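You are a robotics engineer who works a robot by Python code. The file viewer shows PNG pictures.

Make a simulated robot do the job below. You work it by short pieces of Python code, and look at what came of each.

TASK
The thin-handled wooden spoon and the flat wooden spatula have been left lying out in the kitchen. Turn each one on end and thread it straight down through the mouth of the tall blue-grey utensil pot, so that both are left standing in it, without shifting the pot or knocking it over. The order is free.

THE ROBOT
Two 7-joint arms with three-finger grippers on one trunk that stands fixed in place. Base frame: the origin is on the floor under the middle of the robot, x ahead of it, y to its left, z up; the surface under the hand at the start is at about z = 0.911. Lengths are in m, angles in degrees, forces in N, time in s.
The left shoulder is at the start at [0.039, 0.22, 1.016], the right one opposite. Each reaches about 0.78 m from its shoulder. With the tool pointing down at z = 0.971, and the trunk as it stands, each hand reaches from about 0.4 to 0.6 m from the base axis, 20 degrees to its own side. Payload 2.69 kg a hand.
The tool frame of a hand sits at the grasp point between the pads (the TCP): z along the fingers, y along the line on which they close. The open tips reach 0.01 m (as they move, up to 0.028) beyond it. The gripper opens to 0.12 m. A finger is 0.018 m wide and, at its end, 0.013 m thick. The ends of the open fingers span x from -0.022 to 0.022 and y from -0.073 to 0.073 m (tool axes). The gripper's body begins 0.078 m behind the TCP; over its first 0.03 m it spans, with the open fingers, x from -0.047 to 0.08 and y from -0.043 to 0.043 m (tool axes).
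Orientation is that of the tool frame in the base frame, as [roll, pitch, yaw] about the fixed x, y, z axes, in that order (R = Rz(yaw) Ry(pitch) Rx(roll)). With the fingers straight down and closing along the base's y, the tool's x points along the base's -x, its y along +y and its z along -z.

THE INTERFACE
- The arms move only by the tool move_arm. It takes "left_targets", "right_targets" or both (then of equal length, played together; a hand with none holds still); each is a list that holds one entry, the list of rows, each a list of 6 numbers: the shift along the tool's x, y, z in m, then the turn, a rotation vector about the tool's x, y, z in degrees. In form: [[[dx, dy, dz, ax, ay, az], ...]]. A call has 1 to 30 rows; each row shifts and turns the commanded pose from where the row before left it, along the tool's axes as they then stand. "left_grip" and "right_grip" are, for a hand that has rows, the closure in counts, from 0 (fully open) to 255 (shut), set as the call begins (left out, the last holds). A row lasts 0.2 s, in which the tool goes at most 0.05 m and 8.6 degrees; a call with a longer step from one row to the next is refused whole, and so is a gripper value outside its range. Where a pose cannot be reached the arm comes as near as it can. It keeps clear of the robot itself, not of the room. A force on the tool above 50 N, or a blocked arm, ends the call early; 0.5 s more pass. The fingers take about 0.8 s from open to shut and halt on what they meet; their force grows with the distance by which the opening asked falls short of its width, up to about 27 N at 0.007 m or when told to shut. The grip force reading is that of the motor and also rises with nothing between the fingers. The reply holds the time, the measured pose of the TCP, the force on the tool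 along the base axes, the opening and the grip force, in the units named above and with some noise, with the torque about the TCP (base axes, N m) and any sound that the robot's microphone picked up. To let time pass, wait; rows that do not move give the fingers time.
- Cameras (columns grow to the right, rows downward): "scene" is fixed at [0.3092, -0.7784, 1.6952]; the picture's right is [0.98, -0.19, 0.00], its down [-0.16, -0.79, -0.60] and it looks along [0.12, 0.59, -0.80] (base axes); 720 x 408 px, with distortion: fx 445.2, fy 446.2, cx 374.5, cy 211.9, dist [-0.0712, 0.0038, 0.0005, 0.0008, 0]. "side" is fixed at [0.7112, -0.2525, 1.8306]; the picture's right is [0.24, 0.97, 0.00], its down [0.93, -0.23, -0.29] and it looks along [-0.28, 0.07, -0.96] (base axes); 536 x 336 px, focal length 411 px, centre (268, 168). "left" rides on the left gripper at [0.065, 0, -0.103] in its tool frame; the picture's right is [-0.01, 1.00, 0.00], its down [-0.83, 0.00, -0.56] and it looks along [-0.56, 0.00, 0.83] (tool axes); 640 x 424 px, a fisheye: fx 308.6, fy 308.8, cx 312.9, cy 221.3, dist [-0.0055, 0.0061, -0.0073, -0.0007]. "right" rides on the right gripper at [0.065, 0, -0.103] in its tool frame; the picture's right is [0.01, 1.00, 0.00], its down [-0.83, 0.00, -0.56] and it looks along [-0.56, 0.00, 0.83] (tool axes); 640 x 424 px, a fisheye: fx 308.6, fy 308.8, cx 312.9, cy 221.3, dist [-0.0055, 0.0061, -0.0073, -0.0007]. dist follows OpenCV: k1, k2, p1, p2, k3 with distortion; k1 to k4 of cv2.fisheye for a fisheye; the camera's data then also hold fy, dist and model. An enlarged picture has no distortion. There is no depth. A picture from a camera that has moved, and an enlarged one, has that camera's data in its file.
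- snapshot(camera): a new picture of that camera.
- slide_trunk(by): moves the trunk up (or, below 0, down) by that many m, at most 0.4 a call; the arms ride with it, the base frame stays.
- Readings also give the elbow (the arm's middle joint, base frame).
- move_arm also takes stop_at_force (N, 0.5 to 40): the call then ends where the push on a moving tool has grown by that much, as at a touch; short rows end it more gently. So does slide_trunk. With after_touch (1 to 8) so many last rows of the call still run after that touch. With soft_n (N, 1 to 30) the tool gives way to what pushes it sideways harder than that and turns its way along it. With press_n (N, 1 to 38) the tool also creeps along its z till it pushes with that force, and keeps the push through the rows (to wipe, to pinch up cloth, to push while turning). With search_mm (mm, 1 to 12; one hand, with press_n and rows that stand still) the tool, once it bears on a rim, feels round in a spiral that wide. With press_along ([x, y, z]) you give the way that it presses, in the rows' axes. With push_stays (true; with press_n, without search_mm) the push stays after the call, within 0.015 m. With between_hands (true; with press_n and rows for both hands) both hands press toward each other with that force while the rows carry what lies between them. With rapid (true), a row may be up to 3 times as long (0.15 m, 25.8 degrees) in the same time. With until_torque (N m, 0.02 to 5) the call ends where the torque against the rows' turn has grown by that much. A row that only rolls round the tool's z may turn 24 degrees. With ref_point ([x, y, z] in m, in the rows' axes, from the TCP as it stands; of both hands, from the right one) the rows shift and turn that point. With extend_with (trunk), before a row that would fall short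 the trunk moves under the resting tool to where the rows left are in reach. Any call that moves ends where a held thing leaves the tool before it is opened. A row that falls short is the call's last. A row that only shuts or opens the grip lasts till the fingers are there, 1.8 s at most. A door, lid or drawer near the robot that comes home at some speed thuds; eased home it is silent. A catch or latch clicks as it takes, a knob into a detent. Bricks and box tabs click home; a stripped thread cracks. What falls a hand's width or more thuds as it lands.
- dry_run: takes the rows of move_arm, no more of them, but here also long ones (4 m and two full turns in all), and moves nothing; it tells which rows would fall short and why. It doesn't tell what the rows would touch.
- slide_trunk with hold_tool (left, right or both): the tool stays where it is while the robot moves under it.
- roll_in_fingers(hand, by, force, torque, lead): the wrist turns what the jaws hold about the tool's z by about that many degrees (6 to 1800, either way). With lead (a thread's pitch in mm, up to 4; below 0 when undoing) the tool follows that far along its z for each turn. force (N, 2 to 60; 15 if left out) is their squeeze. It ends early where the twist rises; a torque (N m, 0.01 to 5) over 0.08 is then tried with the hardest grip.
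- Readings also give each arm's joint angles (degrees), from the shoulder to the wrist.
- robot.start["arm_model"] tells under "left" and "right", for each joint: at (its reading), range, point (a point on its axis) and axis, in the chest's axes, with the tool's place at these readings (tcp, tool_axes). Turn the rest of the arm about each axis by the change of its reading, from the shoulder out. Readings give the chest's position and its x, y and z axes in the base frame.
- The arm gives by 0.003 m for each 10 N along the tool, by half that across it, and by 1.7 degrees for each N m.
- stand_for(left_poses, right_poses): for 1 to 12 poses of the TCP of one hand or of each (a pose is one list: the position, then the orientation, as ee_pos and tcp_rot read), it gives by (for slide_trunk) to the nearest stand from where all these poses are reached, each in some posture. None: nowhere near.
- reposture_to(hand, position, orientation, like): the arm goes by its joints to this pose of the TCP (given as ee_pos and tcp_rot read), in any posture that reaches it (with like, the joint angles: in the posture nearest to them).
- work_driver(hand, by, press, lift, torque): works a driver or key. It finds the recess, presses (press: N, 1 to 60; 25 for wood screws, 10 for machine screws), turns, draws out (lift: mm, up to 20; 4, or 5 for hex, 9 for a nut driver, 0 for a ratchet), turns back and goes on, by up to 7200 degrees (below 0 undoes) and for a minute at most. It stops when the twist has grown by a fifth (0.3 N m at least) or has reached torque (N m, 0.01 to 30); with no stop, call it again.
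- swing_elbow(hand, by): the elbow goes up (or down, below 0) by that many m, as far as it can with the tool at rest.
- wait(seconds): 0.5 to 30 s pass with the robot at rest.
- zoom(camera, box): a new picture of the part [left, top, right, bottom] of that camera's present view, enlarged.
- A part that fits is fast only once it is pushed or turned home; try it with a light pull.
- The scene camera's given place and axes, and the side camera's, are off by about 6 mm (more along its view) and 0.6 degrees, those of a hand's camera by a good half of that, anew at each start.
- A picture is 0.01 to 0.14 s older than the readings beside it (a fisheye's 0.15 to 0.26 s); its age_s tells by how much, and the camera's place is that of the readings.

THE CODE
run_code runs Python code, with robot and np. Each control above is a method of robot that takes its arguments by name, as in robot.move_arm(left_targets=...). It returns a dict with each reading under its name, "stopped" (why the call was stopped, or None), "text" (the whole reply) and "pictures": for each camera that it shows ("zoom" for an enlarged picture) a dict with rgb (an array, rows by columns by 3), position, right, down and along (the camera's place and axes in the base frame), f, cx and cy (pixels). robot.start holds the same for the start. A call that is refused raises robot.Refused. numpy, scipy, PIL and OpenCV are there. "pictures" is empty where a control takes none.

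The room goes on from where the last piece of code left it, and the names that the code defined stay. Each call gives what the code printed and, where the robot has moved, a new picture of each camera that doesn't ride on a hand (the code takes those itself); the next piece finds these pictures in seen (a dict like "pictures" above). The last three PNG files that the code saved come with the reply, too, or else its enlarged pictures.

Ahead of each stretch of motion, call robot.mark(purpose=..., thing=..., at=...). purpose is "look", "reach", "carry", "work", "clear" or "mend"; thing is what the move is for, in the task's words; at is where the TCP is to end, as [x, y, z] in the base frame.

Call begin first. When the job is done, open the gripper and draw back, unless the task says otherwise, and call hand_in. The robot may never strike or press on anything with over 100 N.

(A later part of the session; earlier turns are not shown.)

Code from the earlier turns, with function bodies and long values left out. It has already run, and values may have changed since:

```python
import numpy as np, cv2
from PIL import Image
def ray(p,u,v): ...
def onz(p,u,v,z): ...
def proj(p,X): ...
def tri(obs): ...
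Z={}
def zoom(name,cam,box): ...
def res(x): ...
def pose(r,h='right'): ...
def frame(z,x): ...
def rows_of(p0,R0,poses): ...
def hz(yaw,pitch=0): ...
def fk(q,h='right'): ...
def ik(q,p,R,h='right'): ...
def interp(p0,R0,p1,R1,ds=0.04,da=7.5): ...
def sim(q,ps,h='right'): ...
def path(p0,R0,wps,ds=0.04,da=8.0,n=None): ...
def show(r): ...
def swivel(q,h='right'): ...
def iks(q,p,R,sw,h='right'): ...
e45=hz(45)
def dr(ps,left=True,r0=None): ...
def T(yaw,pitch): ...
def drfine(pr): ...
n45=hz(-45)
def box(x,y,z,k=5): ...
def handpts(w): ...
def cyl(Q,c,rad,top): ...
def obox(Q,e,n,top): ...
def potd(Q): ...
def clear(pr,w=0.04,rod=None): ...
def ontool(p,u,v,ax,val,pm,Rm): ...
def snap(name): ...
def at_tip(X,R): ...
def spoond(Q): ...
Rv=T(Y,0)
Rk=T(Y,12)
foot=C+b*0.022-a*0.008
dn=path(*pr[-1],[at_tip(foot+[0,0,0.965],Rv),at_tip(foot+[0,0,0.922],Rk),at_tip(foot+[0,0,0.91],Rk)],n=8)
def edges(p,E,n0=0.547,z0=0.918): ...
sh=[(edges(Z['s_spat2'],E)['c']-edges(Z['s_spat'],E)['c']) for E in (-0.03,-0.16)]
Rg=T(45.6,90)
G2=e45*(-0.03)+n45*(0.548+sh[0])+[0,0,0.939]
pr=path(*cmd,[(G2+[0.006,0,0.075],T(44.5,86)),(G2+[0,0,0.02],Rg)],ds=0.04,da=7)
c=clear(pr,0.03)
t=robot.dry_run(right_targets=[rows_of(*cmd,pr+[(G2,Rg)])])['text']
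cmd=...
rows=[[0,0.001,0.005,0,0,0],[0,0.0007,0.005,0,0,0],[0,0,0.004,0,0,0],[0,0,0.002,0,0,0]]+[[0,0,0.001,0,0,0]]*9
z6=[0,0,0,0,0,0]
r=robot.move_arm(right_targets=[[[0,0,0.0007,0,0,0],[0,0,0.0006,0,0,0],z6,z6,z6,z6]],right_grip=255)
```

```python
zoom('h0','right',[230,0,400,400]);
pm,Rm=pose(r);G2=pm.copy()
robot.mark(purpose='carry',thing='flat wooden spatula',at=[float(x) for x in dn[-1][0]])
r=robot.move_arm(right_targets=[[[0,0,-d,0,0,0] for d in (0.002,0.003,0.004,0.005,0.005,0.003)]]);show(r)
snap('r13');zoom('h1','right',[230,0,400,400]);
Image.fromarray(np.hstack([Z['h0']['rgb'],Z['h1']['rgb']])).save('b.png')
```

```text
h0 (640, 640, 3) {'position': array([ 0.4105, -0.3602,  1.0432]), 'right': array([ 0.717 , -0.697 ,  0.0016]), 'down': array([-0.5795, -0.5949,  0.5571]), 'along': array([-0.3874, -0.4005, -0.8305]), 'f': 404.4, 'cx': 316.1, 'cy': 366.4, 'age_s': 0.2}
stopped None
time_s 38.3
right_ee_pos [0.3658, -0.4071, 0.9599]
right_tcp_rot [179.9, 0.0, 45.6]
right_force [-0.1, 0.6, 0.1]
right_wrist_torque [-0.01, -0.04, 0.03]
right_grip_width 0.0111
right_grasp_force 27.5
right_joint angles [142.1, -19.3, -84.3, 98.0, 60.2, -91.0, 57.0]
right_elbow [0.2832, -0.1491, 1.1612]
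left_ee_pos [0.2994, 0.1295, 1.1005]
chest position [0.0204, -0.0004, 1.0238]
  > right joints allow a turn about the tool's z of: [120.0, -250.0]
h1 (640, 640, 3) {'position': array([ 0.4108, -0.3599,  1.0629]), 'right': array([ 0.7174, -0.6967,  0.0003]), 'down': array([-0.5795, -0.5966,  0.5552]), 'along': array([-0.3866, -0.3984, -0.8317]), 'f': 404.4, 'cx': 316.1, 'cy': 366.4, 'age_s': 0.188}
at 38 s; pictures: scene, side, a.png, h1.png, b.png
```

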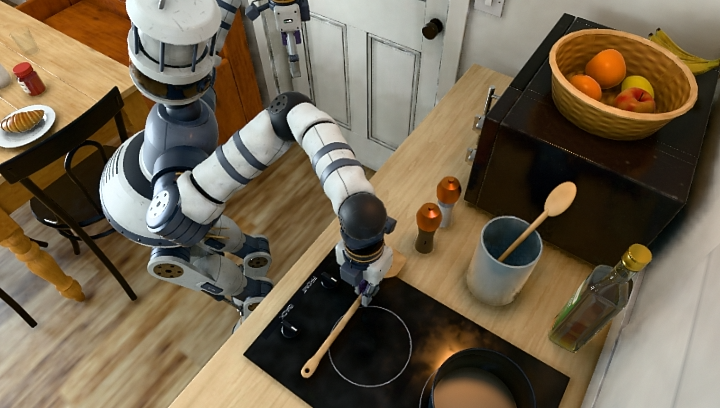

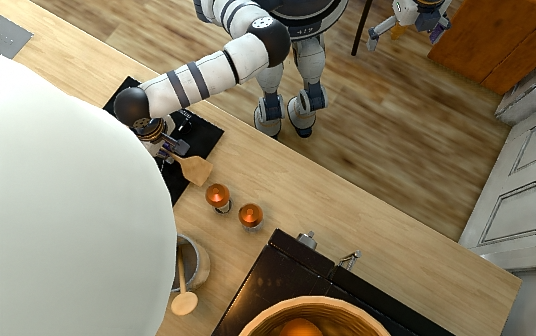

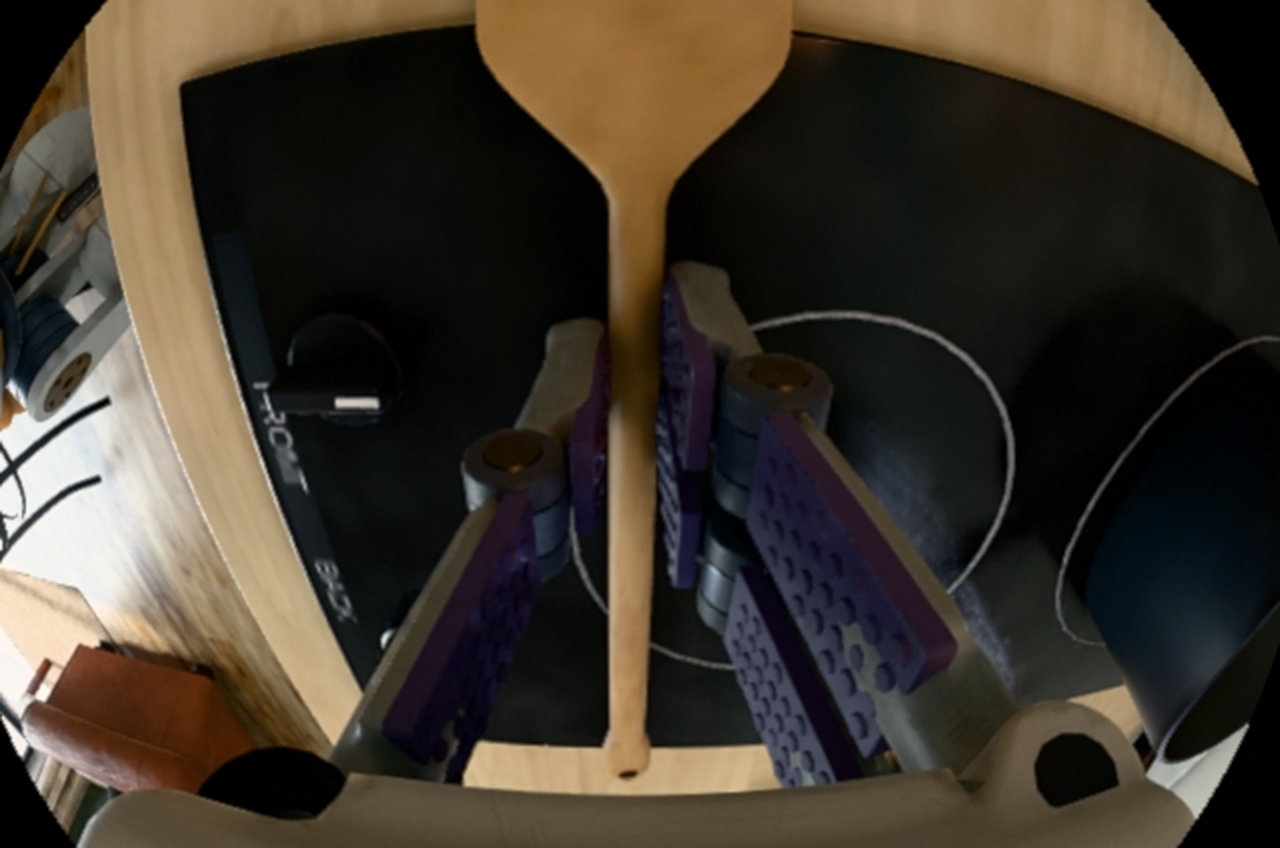

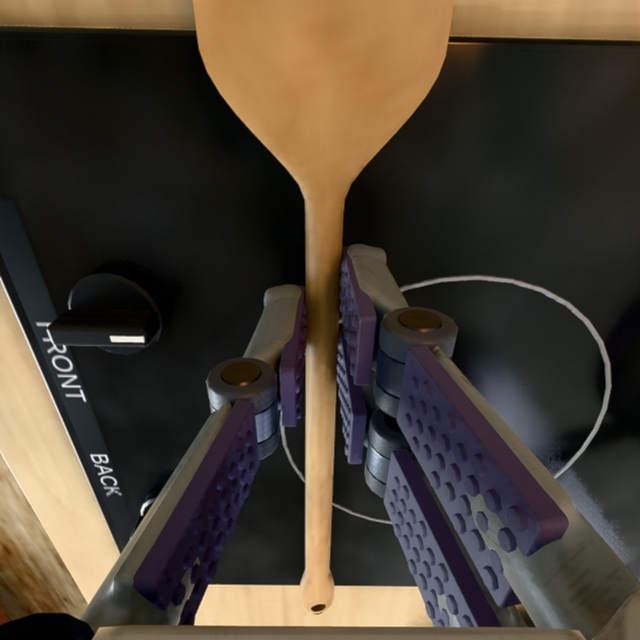

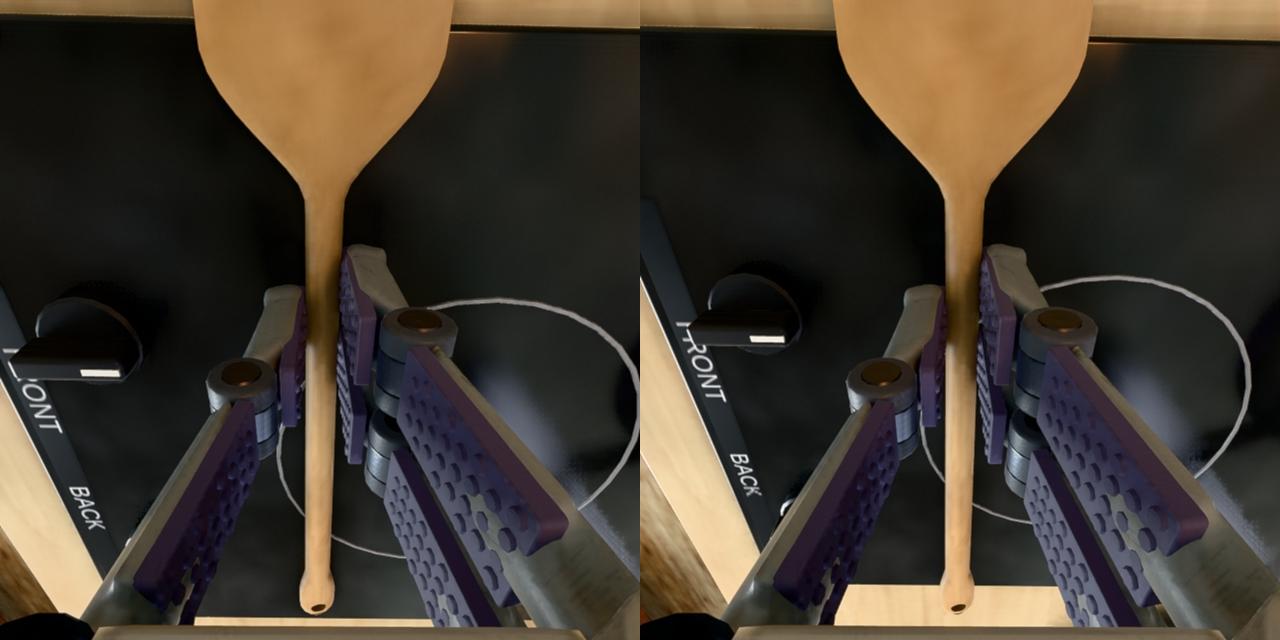

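```python
pm,Rm=pose(r);cmd=(pm,Rg)
tipT=np.array([-0.192,0,0.022]);headT=np.array([0.108,0,0.023])
over=at_tip(foot+[0,0,1.09],Rv)
for w in ([(G2+[0.004,-0.002,0.08],T(45,77)),([0.445,-0.425,1.18],T(34,42)),([0.535,-0.44,1.275],T(15,13)),over],[(G2+[0,0,0.075],T(45,82)),([0.455,-0.425,1.195],T(32,48)),([0.535,-0.44,1.28],T(15,17)),over]):
    pr=path(*cmd,w,ds=0.03,da=6)
    dn=path(*pr[-1],[at_tip(foot+[0,0,0.965],Rv),at_tip(foot+[0,0,0.922],Rk),at_tip(foot+[0,0,0.91],Rk)],n=7)
    c=clear(pr,0.011,(tipT[0],headT[0]));t=robot.dry_run(right_targets=[rows_of(*cmd,pr+dn)])['text'];print(len(pr),c,t);print(np.round([(p+R.apply(tipT))[2] for p,R in pr],3))
    if 'every row' in t and min(c.values())>0.02:
        robot.mark(purpose='carry',thing='flat wooden spatula',at=[float(x) for x in dn[-1][0]])
        r=robot.move_arm(right_targets=[rows_of(*cmd,pr)]);cmd=pr[-1];show(r);print(cmd[0],foot)
        snap('r14');zoom('z1','scene',[440,100,680,300]);print(proj(Z['z1'],foot+[0,0,1.09]));break
```

```text
19 {'mill1': 0.031, 'mill2': 0.108, 'pot': 0.025, 'oven': 0.143, 'ovenknobs': 0.215, 'basket': 0.159, 'bottle': 0.101, 'pan': 0.112, 'spoon': 0.051} every row is in reach
[0.941 0.946 0.954 0.963 0.974 0.985 0.996 1.008 1.019 1.029 1.041 1.054
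 1.066 1.076 1.082 1.085 1.087 1.089 1.09 ]
stopped None
time_s 42.5
right_ee_pos [0.5946, -0.4442, 1.282]
right_tcp_rot [-153.7, -89.8, -21.6]
right_force [-0.3, 0.7, -0.5]
right_wrist_torque [0.03, 0.0, -0.02]
right_grip_width 0.0111
right_grasp_force 26.8
right_joint angles [156.5, -3.0, -78.4, 69.3, 131.1, -70.3, 99.7]
right_elbow [0.248, -0.232, 1.2212]
left_ee_pos [0.2995, 0.1295, 1.1005]
chest position [0.0203, -0.0005, 1.0225]
  > right joints allow a turn about the tool's z of: [80.0, -290.0]
[ 0.5955 -0.4432  1.282 ] [ 0.6175 -0.4413  0.    ]
z1 (411, 720, 3) {'position': array([ 0.3092, -0.7784,  1.6952]), 'right': array([ 0.9808, -0.1948,  0.    ]), 'down': array([-0.1562, -0.7866, -0.5974]), 'along': array([ 0.1164,  0.586 , -0.8019]), 'f': 883.1, 'cx': -20.2, 'cy': 230.5, 'age_s': 0.025}
[[270.5903 289.7344]]
at 42 s; pictures: scene, side, a.png, z1.png
```

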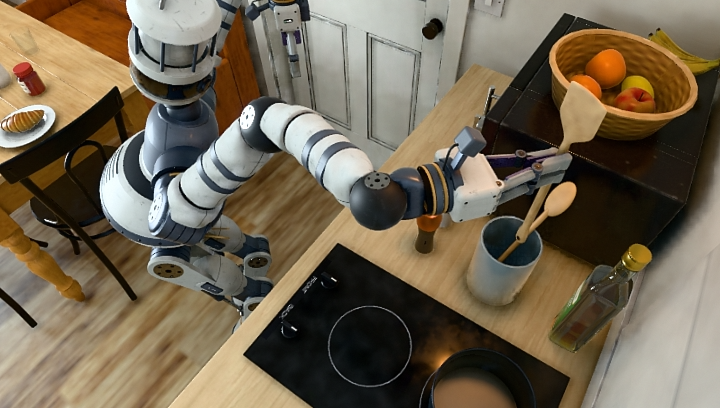

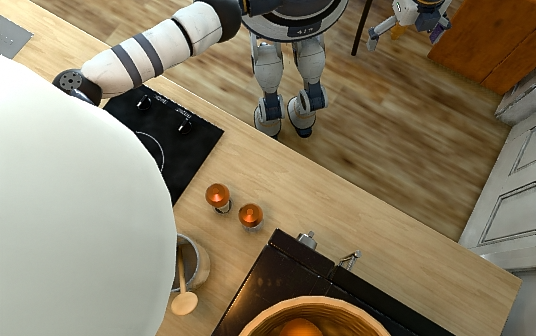

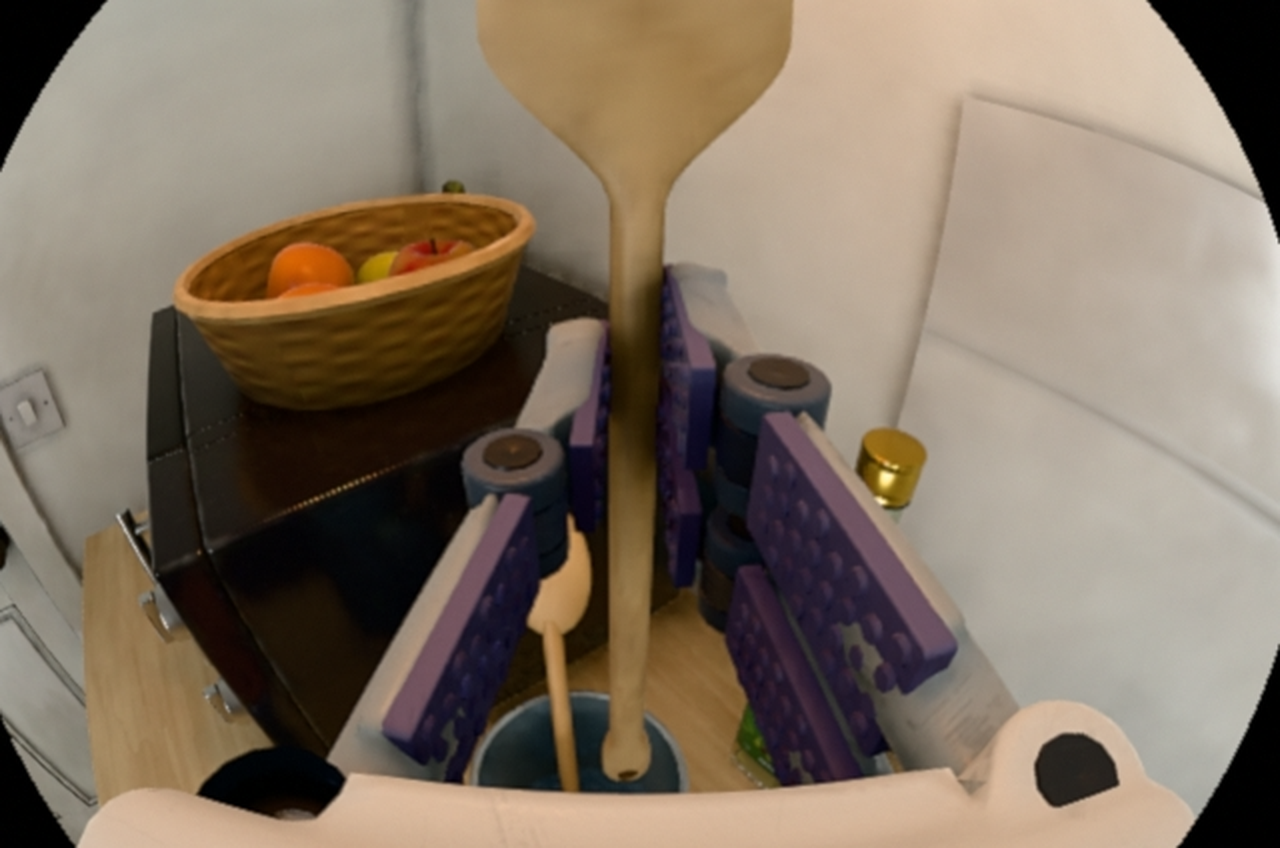

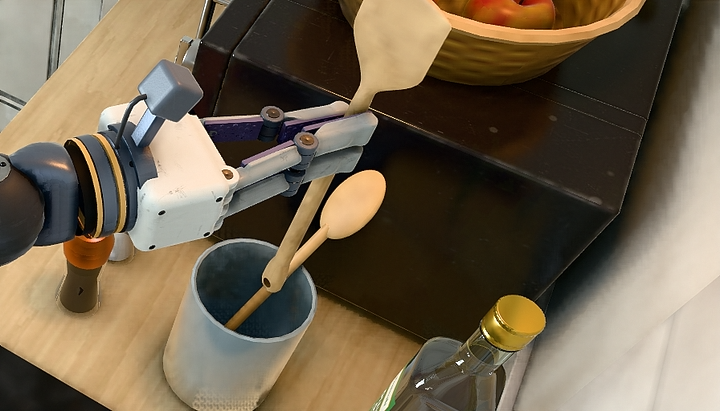

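```python
pr=path(*cmd,[at_tip(foot+[0,0,0.962],Rv),at_tip(foot+[0,0,0.922],Rk)],ds=0.022,da=4)
pr2=interp(*pr[-1],*at_tip(foot+[0,0,0.904],Rk),ds=0.0016)
c=clear(pr+pr2,0.011);t=robot.dry_run(right_targets=[rows_of(*cmd,pr+pr2)])['text'];print(len(pr),c,t)
if 'every row' in t and min(c.values())>0.005:
    robot.mark(purpose='carry',thing='flat wooden spatula',at=[float(x) for x in at_tip(foot+[0,0,0.911],Rk)[0]])
    r=robot.move_arm(right_targets=[rows_of(*cmd,pr)]);cmd=pr[-1];show(r)
    if r['stopped'] is None and np.linalg.norm(r['right_force'])<2:
        r=robot.move_arm(right_targets=[rows_of(*cmd,pr2)],stop_at_force=2.0);show(r)
    pm,Rm=pose(r);print('tip',pm+Rm.apply(tipT))
    snap('r15');zoom('z1','scene',[440,160,600,320]);zoom('z2','side',[140,215,260,305]);
```

```text
11 {'mill1': 0.074, 'mill2': 0.115, 'pot': 0.008, 'oven': 0.1, 'ovenknobs': 0.186, 'basket': 0.125, 'bottle': 0.065, 'pan': 0.086, 'spoon': 0.013} every row is in reach
stopped None
time_s 45.1
right_ee_pos [0.6346, -0.4401, 1.1135]
right_tcp_rot [-180.0, -78.2, 4.8]
right_force [0.2, 0.7, 0.0]
right_wrist_torque [-0.01, 0.0, -0.06]
right_grip_width 0.0111
right_grasp_force 27.0
right_joint angles [143.4, -4.8, -72.4, 77.5, 134.3, -70.2, 88.8]
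right_elbow [0.29, -0.2224, 1.1684]
left_ee_pos [0.2993, 0.1296, 1.1005]
chest position [0.0207, -0.0006, 1.0235]
  > right joints allow a turn about the tool's z of: [100.0, -280.0]
stopped None
time_s 47.7
right_ee_pos [0.6369, -0.4403, 1.0959]
right_tcp_rot [-180.0, -78.2, 4.8]
right_force [0.8, 1.0, 0.0]
right_wrist_torque [-0.01, 0.0, 0.0]
right_grip_width 0.0111
right_grasp_force 27.6
right_joint angles [142.4, -5.0, -70.8, 79.4, 136.0, -70.3, 85.8]
right_elbow [0.2913, -0.2223, 1.1628]
left_ee_pos [0.2994, 0.1295, 1.1004]
chest position [0.0208, -0.0006, 1.0235]
  > right joints allow a turn about the tool's z of: [110.0, -280.0]
tip [ 0.6192 -0.4418  0.9035]
z1 (411, 720, 3) {'position': array([ 0.3092, -0.7784,  1.6952]), 'right': array([ 0.9808, -0.1948,  0.    ]), 'down': array([-0.1562, -0.7866, -0.5974]), 'along': array([ 0.1164,  0.586 , -0.8019]), 'f': 1123.3, 'cx': -13.5, 'cy': 133.3, 'age_s': 0.022}
z2 (336, 536, 3) {'position': array([ 0.7112, -0.2525,  1.8306]), 'right': array([0.2398, 0.9708, 0.    ]), 'down': array([ 0.9299, -0.2297, -0.2872]), 'along': array([-0.2788,  0.0689, -0.9579]), 'f': 1533.9, 'cx': 521.9, 'cy': -175.5, 'age_s': 0.021}
at 48 s; pictures: scene, side, a.png, z1.png, z2.png
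```

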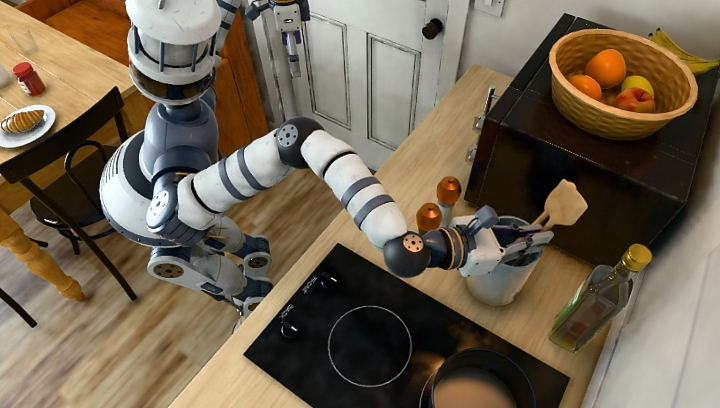

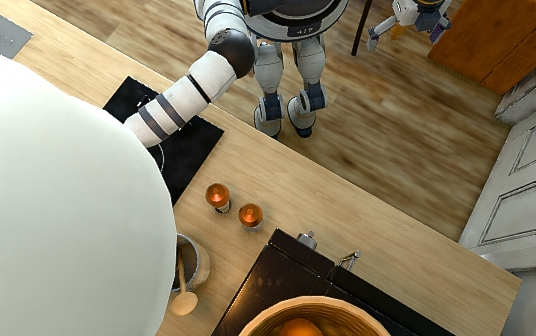

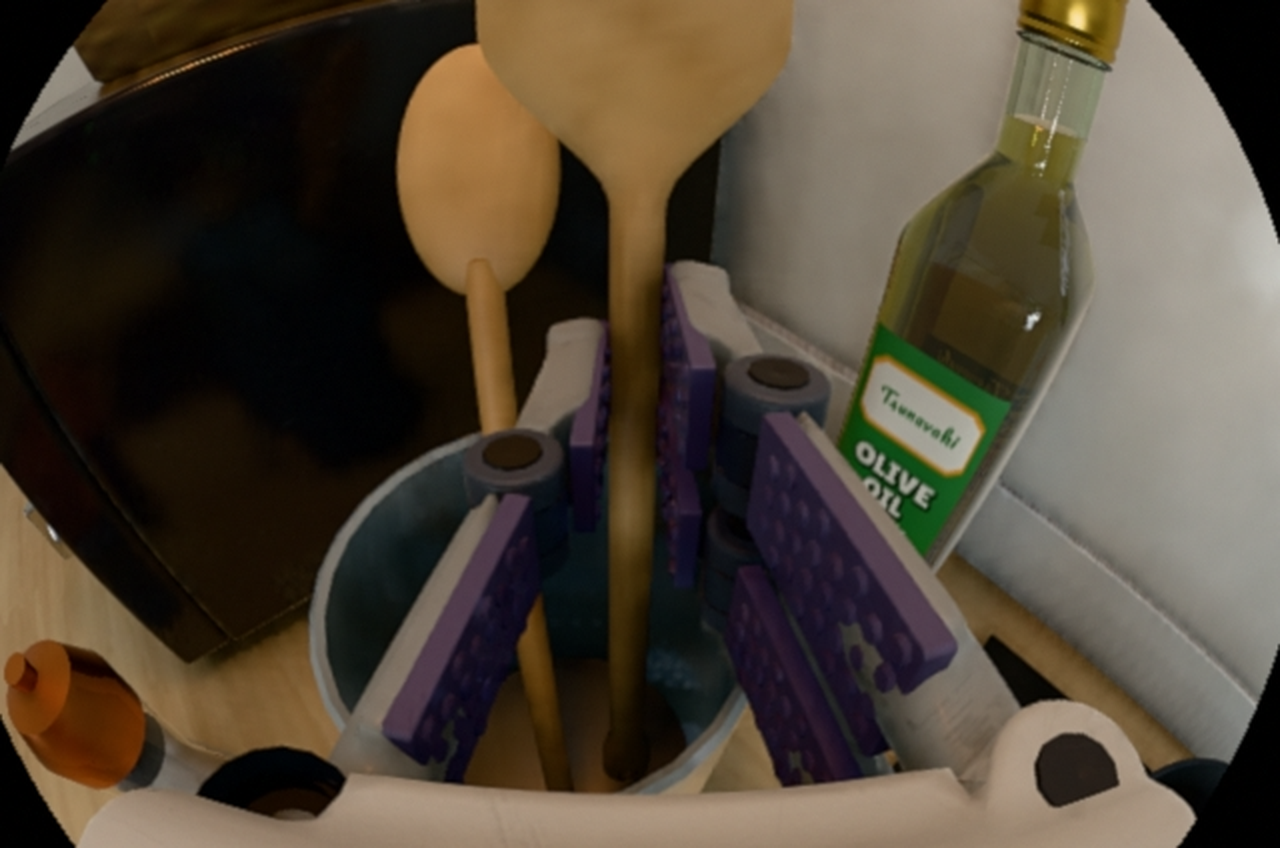

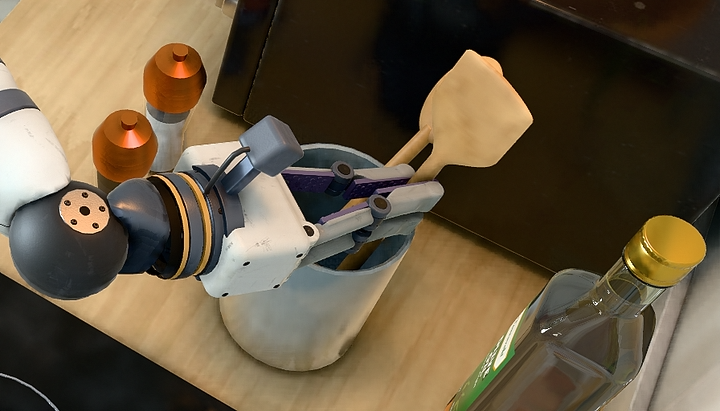

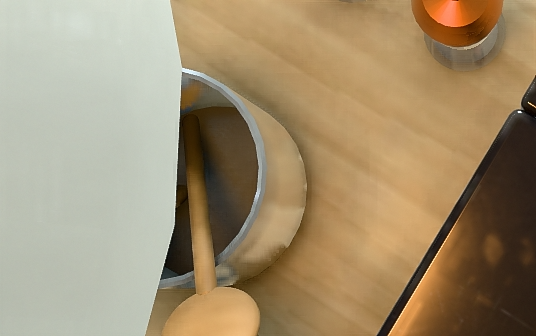

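```python
cmd=pr2[-1]
robot.mark(purpose='clear',thing='flat wooden spatula',at=[0.49,-0.45,1.17])
r=robot.move_arm(right_targets=[[z6]],right_grip=185);show(r)
snap('r16');zoom('z1','scene',[440,160,600,320]);zoom('z2','side',[140,215,260,335]);
```

```text
stopped None
time_s 48.5
right_ee_pos [0.637, -0.4403, 1.0959]
right_tcp_rot [-180.0, -78.2, 4.8]
right_force [0.2, 0.0, 0.8]
right_wrist_torque [0.01, 0.01, 0.01]
right_grip_width 0.0327
right_grasp_force 0.0
right_joint angles [142.4, -5.0, -70.8, 79.4, 136.0, -70.3, 85.8]
right_elbow [0.2913, -0.2223, 1.1628]
left_ee_pos [0.2994, 0.1295, 1.1004]
chest position [0.0208, -0.0006, 1.0235]
  > right joints allow a turn about the tool's z of: [110.0, -280.0]
z1 (411, 720, 3) {'position': array([ 0.3092, -0.7784,  1.6952]), 'right': array([ 0.9808, -0.1948,  0.    ]), 'down': array([-0.1562, -0.7866, -0.5974]), 'along': array([ 0.1164,  0.586 , -0.8019]), 'f': 1123.3, 'cx': -13.5, 'cy': 133.3, 'age_s': 0.021}
z2 (336, 536, 3) {'position': array([ 0.7112, -0.2525,  1.8306]), 'right': array([0.2398, 0.9708, 0.    ]), 'down': array([ 0.9299, -0.2297, -0.2872]), 'along': array([-0.2788,  0.0689, -0.9579]), 'f': 1150.4, 'cx': 458.4, 'cy': -131.6, 'age_s': 0.02}
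at 49 s; pictures: scene, side, a.png, z1.png, z2.png
```

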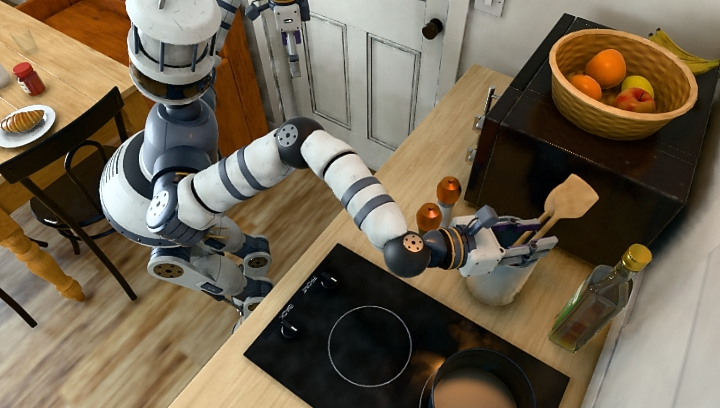

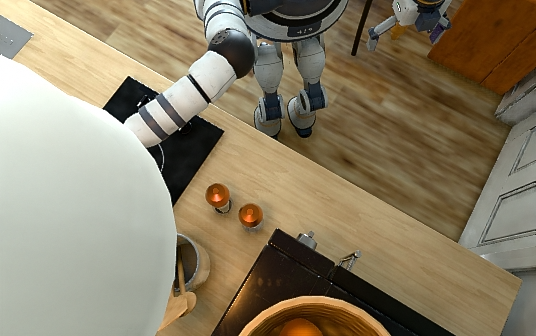

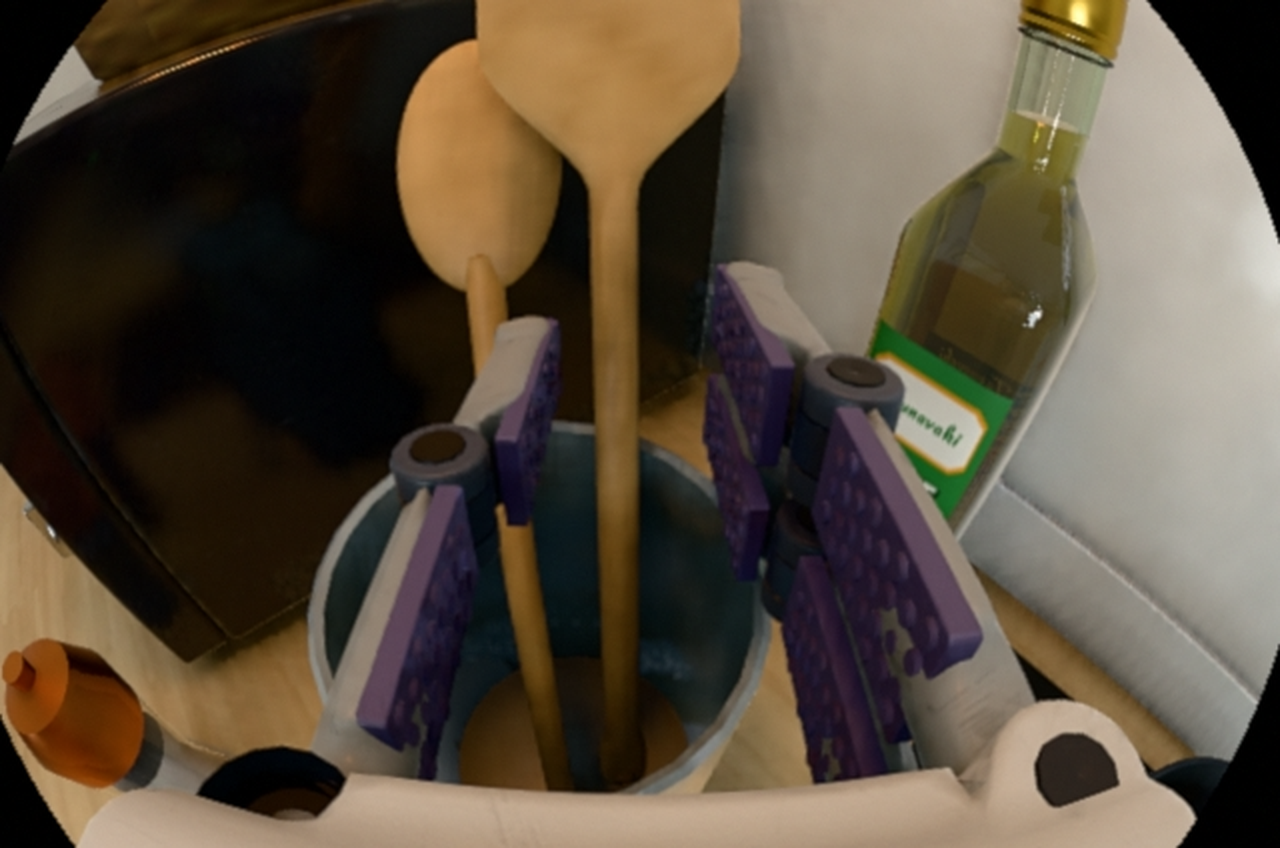

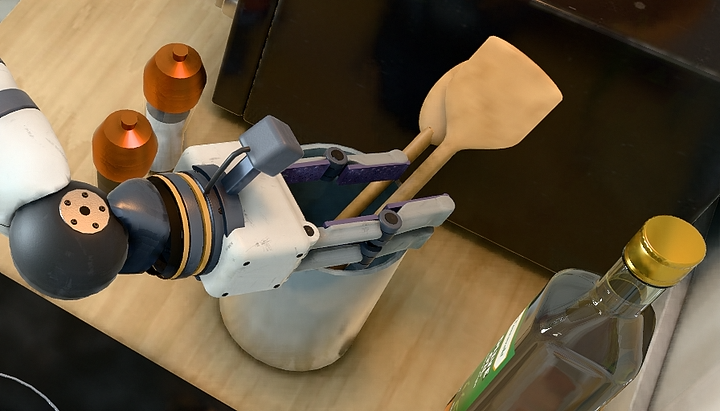

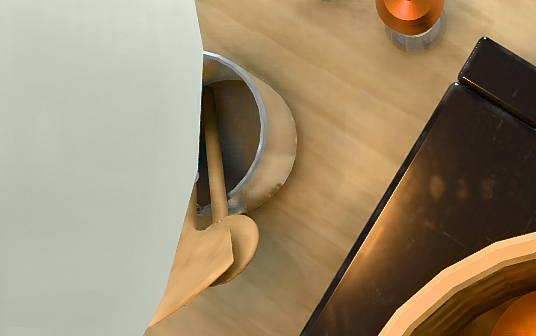

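```python
end=np.array([0.49,-0.455,1.15])
pr=path(*cmd,[(end,T(10,24))],ds=0.04)
c=clear(pr,0.12);t=robot.dry_run(right_targets=[rows_of(*cmd,pr)])['text'];print(len(pr),c,t)
if 'every row' in t and min(c.values())>0.008:
    robot.mark(purpose='clear',thing='flat wooden spatula',at=[float(x) for x in end])
    r=robot.move_arm(right_targets=[rows_of(*cmd,pr)],right_grip=0);cmd=pr[-1];show(r)
    snap('r17');zoom('z1','scene',[440,160,600,320]);zoom('z3','scene',[445,200,565,320])
    Image.fromarray(np.vstack([Z['z1']['rgb'],(Z['z3']['rgb']//2+Z['s_pot']['rgb']//2)])).save('b.png');zoom('z2','side',[140,215,260,335]);snap('r17')
```

```text
6 {'mill1': 0.059, 'mill2': 0.09, 'pot': 0.015, 'oven': 0.082, 'ovenknobs': 0.161, 'basket': 0.107, 'bottle': 0.036, 'pan': 0.088, 'spoon': 0.024} every row is in reach
stopped None
time_s 50.1
right_ee_pos [0.4904, -0.4558, 1.1482]
right_tcp_rot [179.6, -66.0, 10.1]
right_force [-0.3, 0.0, 0.3]
right_wrist_torque [-0.02, 0.03, 0.02]
right_grip_width 0.12
right_grasp_force 0.0
right_joint angles [155.9, -5.0, -86.1, 91.6, 111.0, -94.0, 87.6]
right_elbow [0.2494, -0.2233, 1.2201]
left_ee_pos [0.2994, 0.1295, 1.1003]
chest position [0.0201, 0.0001, 1.0229]
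  > right joints allow a turn about the tool's z of: [80.0, -270.0]
z1 (411, 720, 3) {'position': array([ 0.3092, -0.7784,  1.6952]), 'right': array([ 0.9808, -0.1948,  0.    ]), 'down': array([-0.1562, -0.7866, -0.5974]), 'along': array([ 0.1164,  0.586 , -0.8019]), 'f': 1123.3, 'cx': -13.5, 'cy': 133.3, 'age_s': 0.029}
z3 (411, 720, 3) {'position': array([ 0.3092, -0.7784,  1.6952]), 'right': array([ 0.9808, -0.1948,  0.    ]), 'down': array([-0.1562, -0.7866, -0.5974]), 'along': array([ 0.1164,  0.586 , -0.8019]), 'f': 1505.0, 'cx': -86.8, 'cy': 40.6, 'age_s': 0.029}
z2 (336, 536, 3) {'position': array([ 0.7112, -0.2525,  1.8306]), 'right': array([0.2398, 0.9708, 0.    ]), 'down': array([ 0.9299, -0.2297, -0.2872]), 'along': array([-0.2788,  0.0689, -0.9579]), 'f': 1150.4, 'cx': 458.4, 'cy': -131.6, 'age_s': 0.028}
at 50 s; pictures: scene, side, b.png, z2.png, a.png
```

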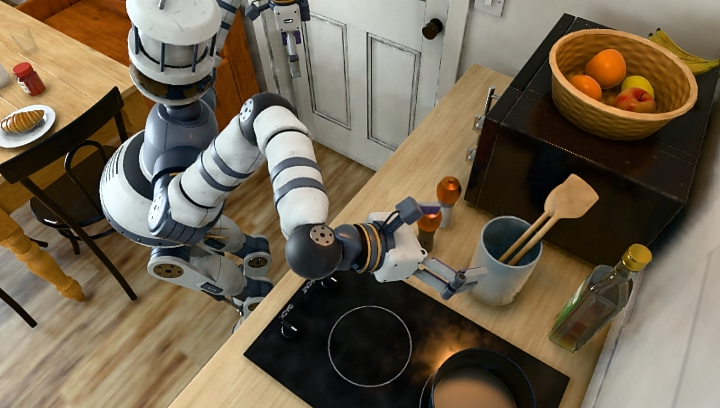

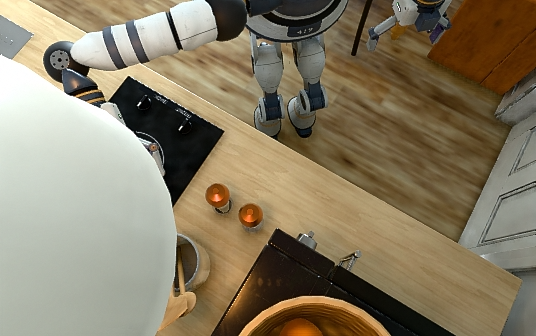

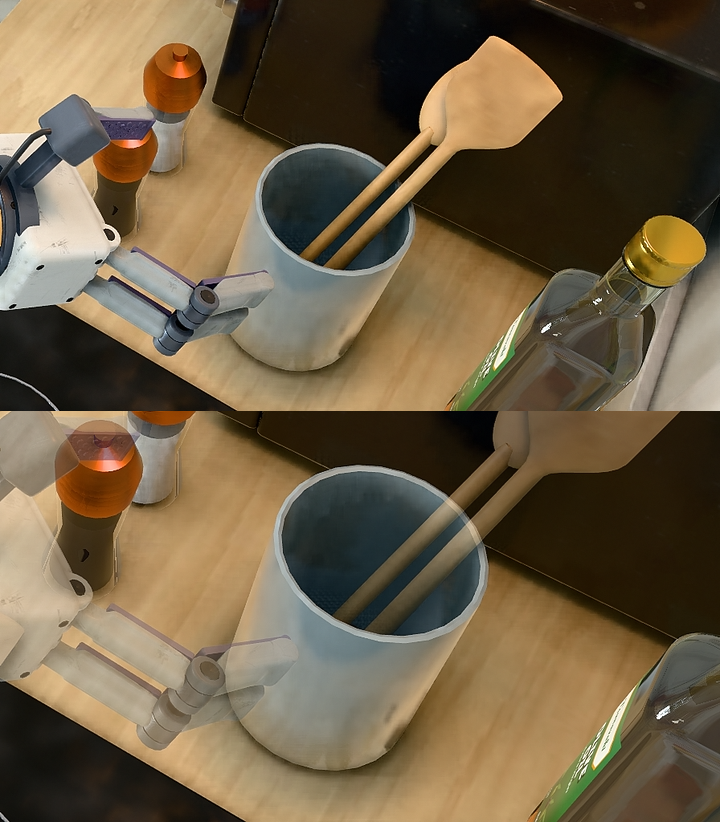

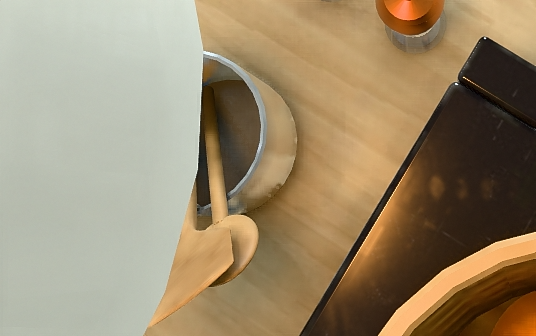

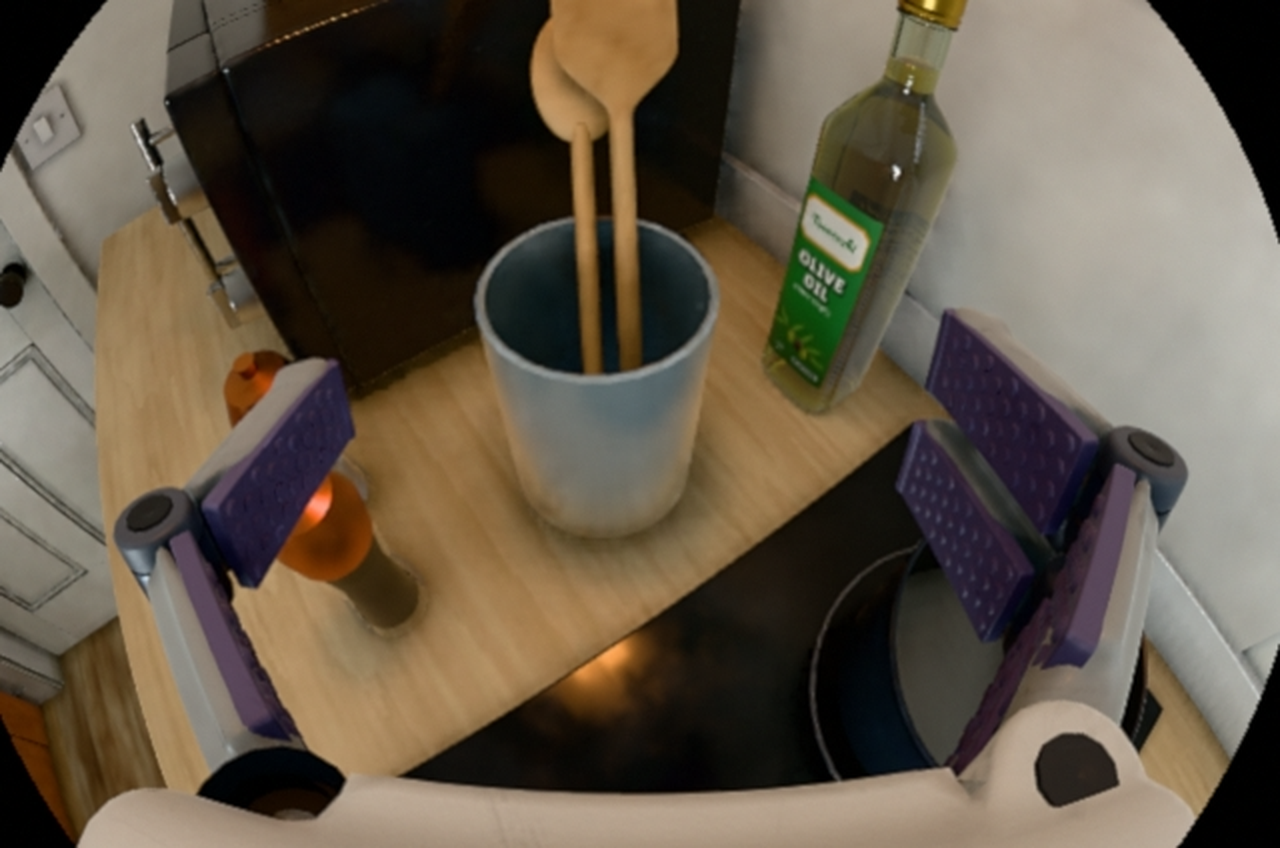

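Request:
hand_in()

```text
Handed in.
```

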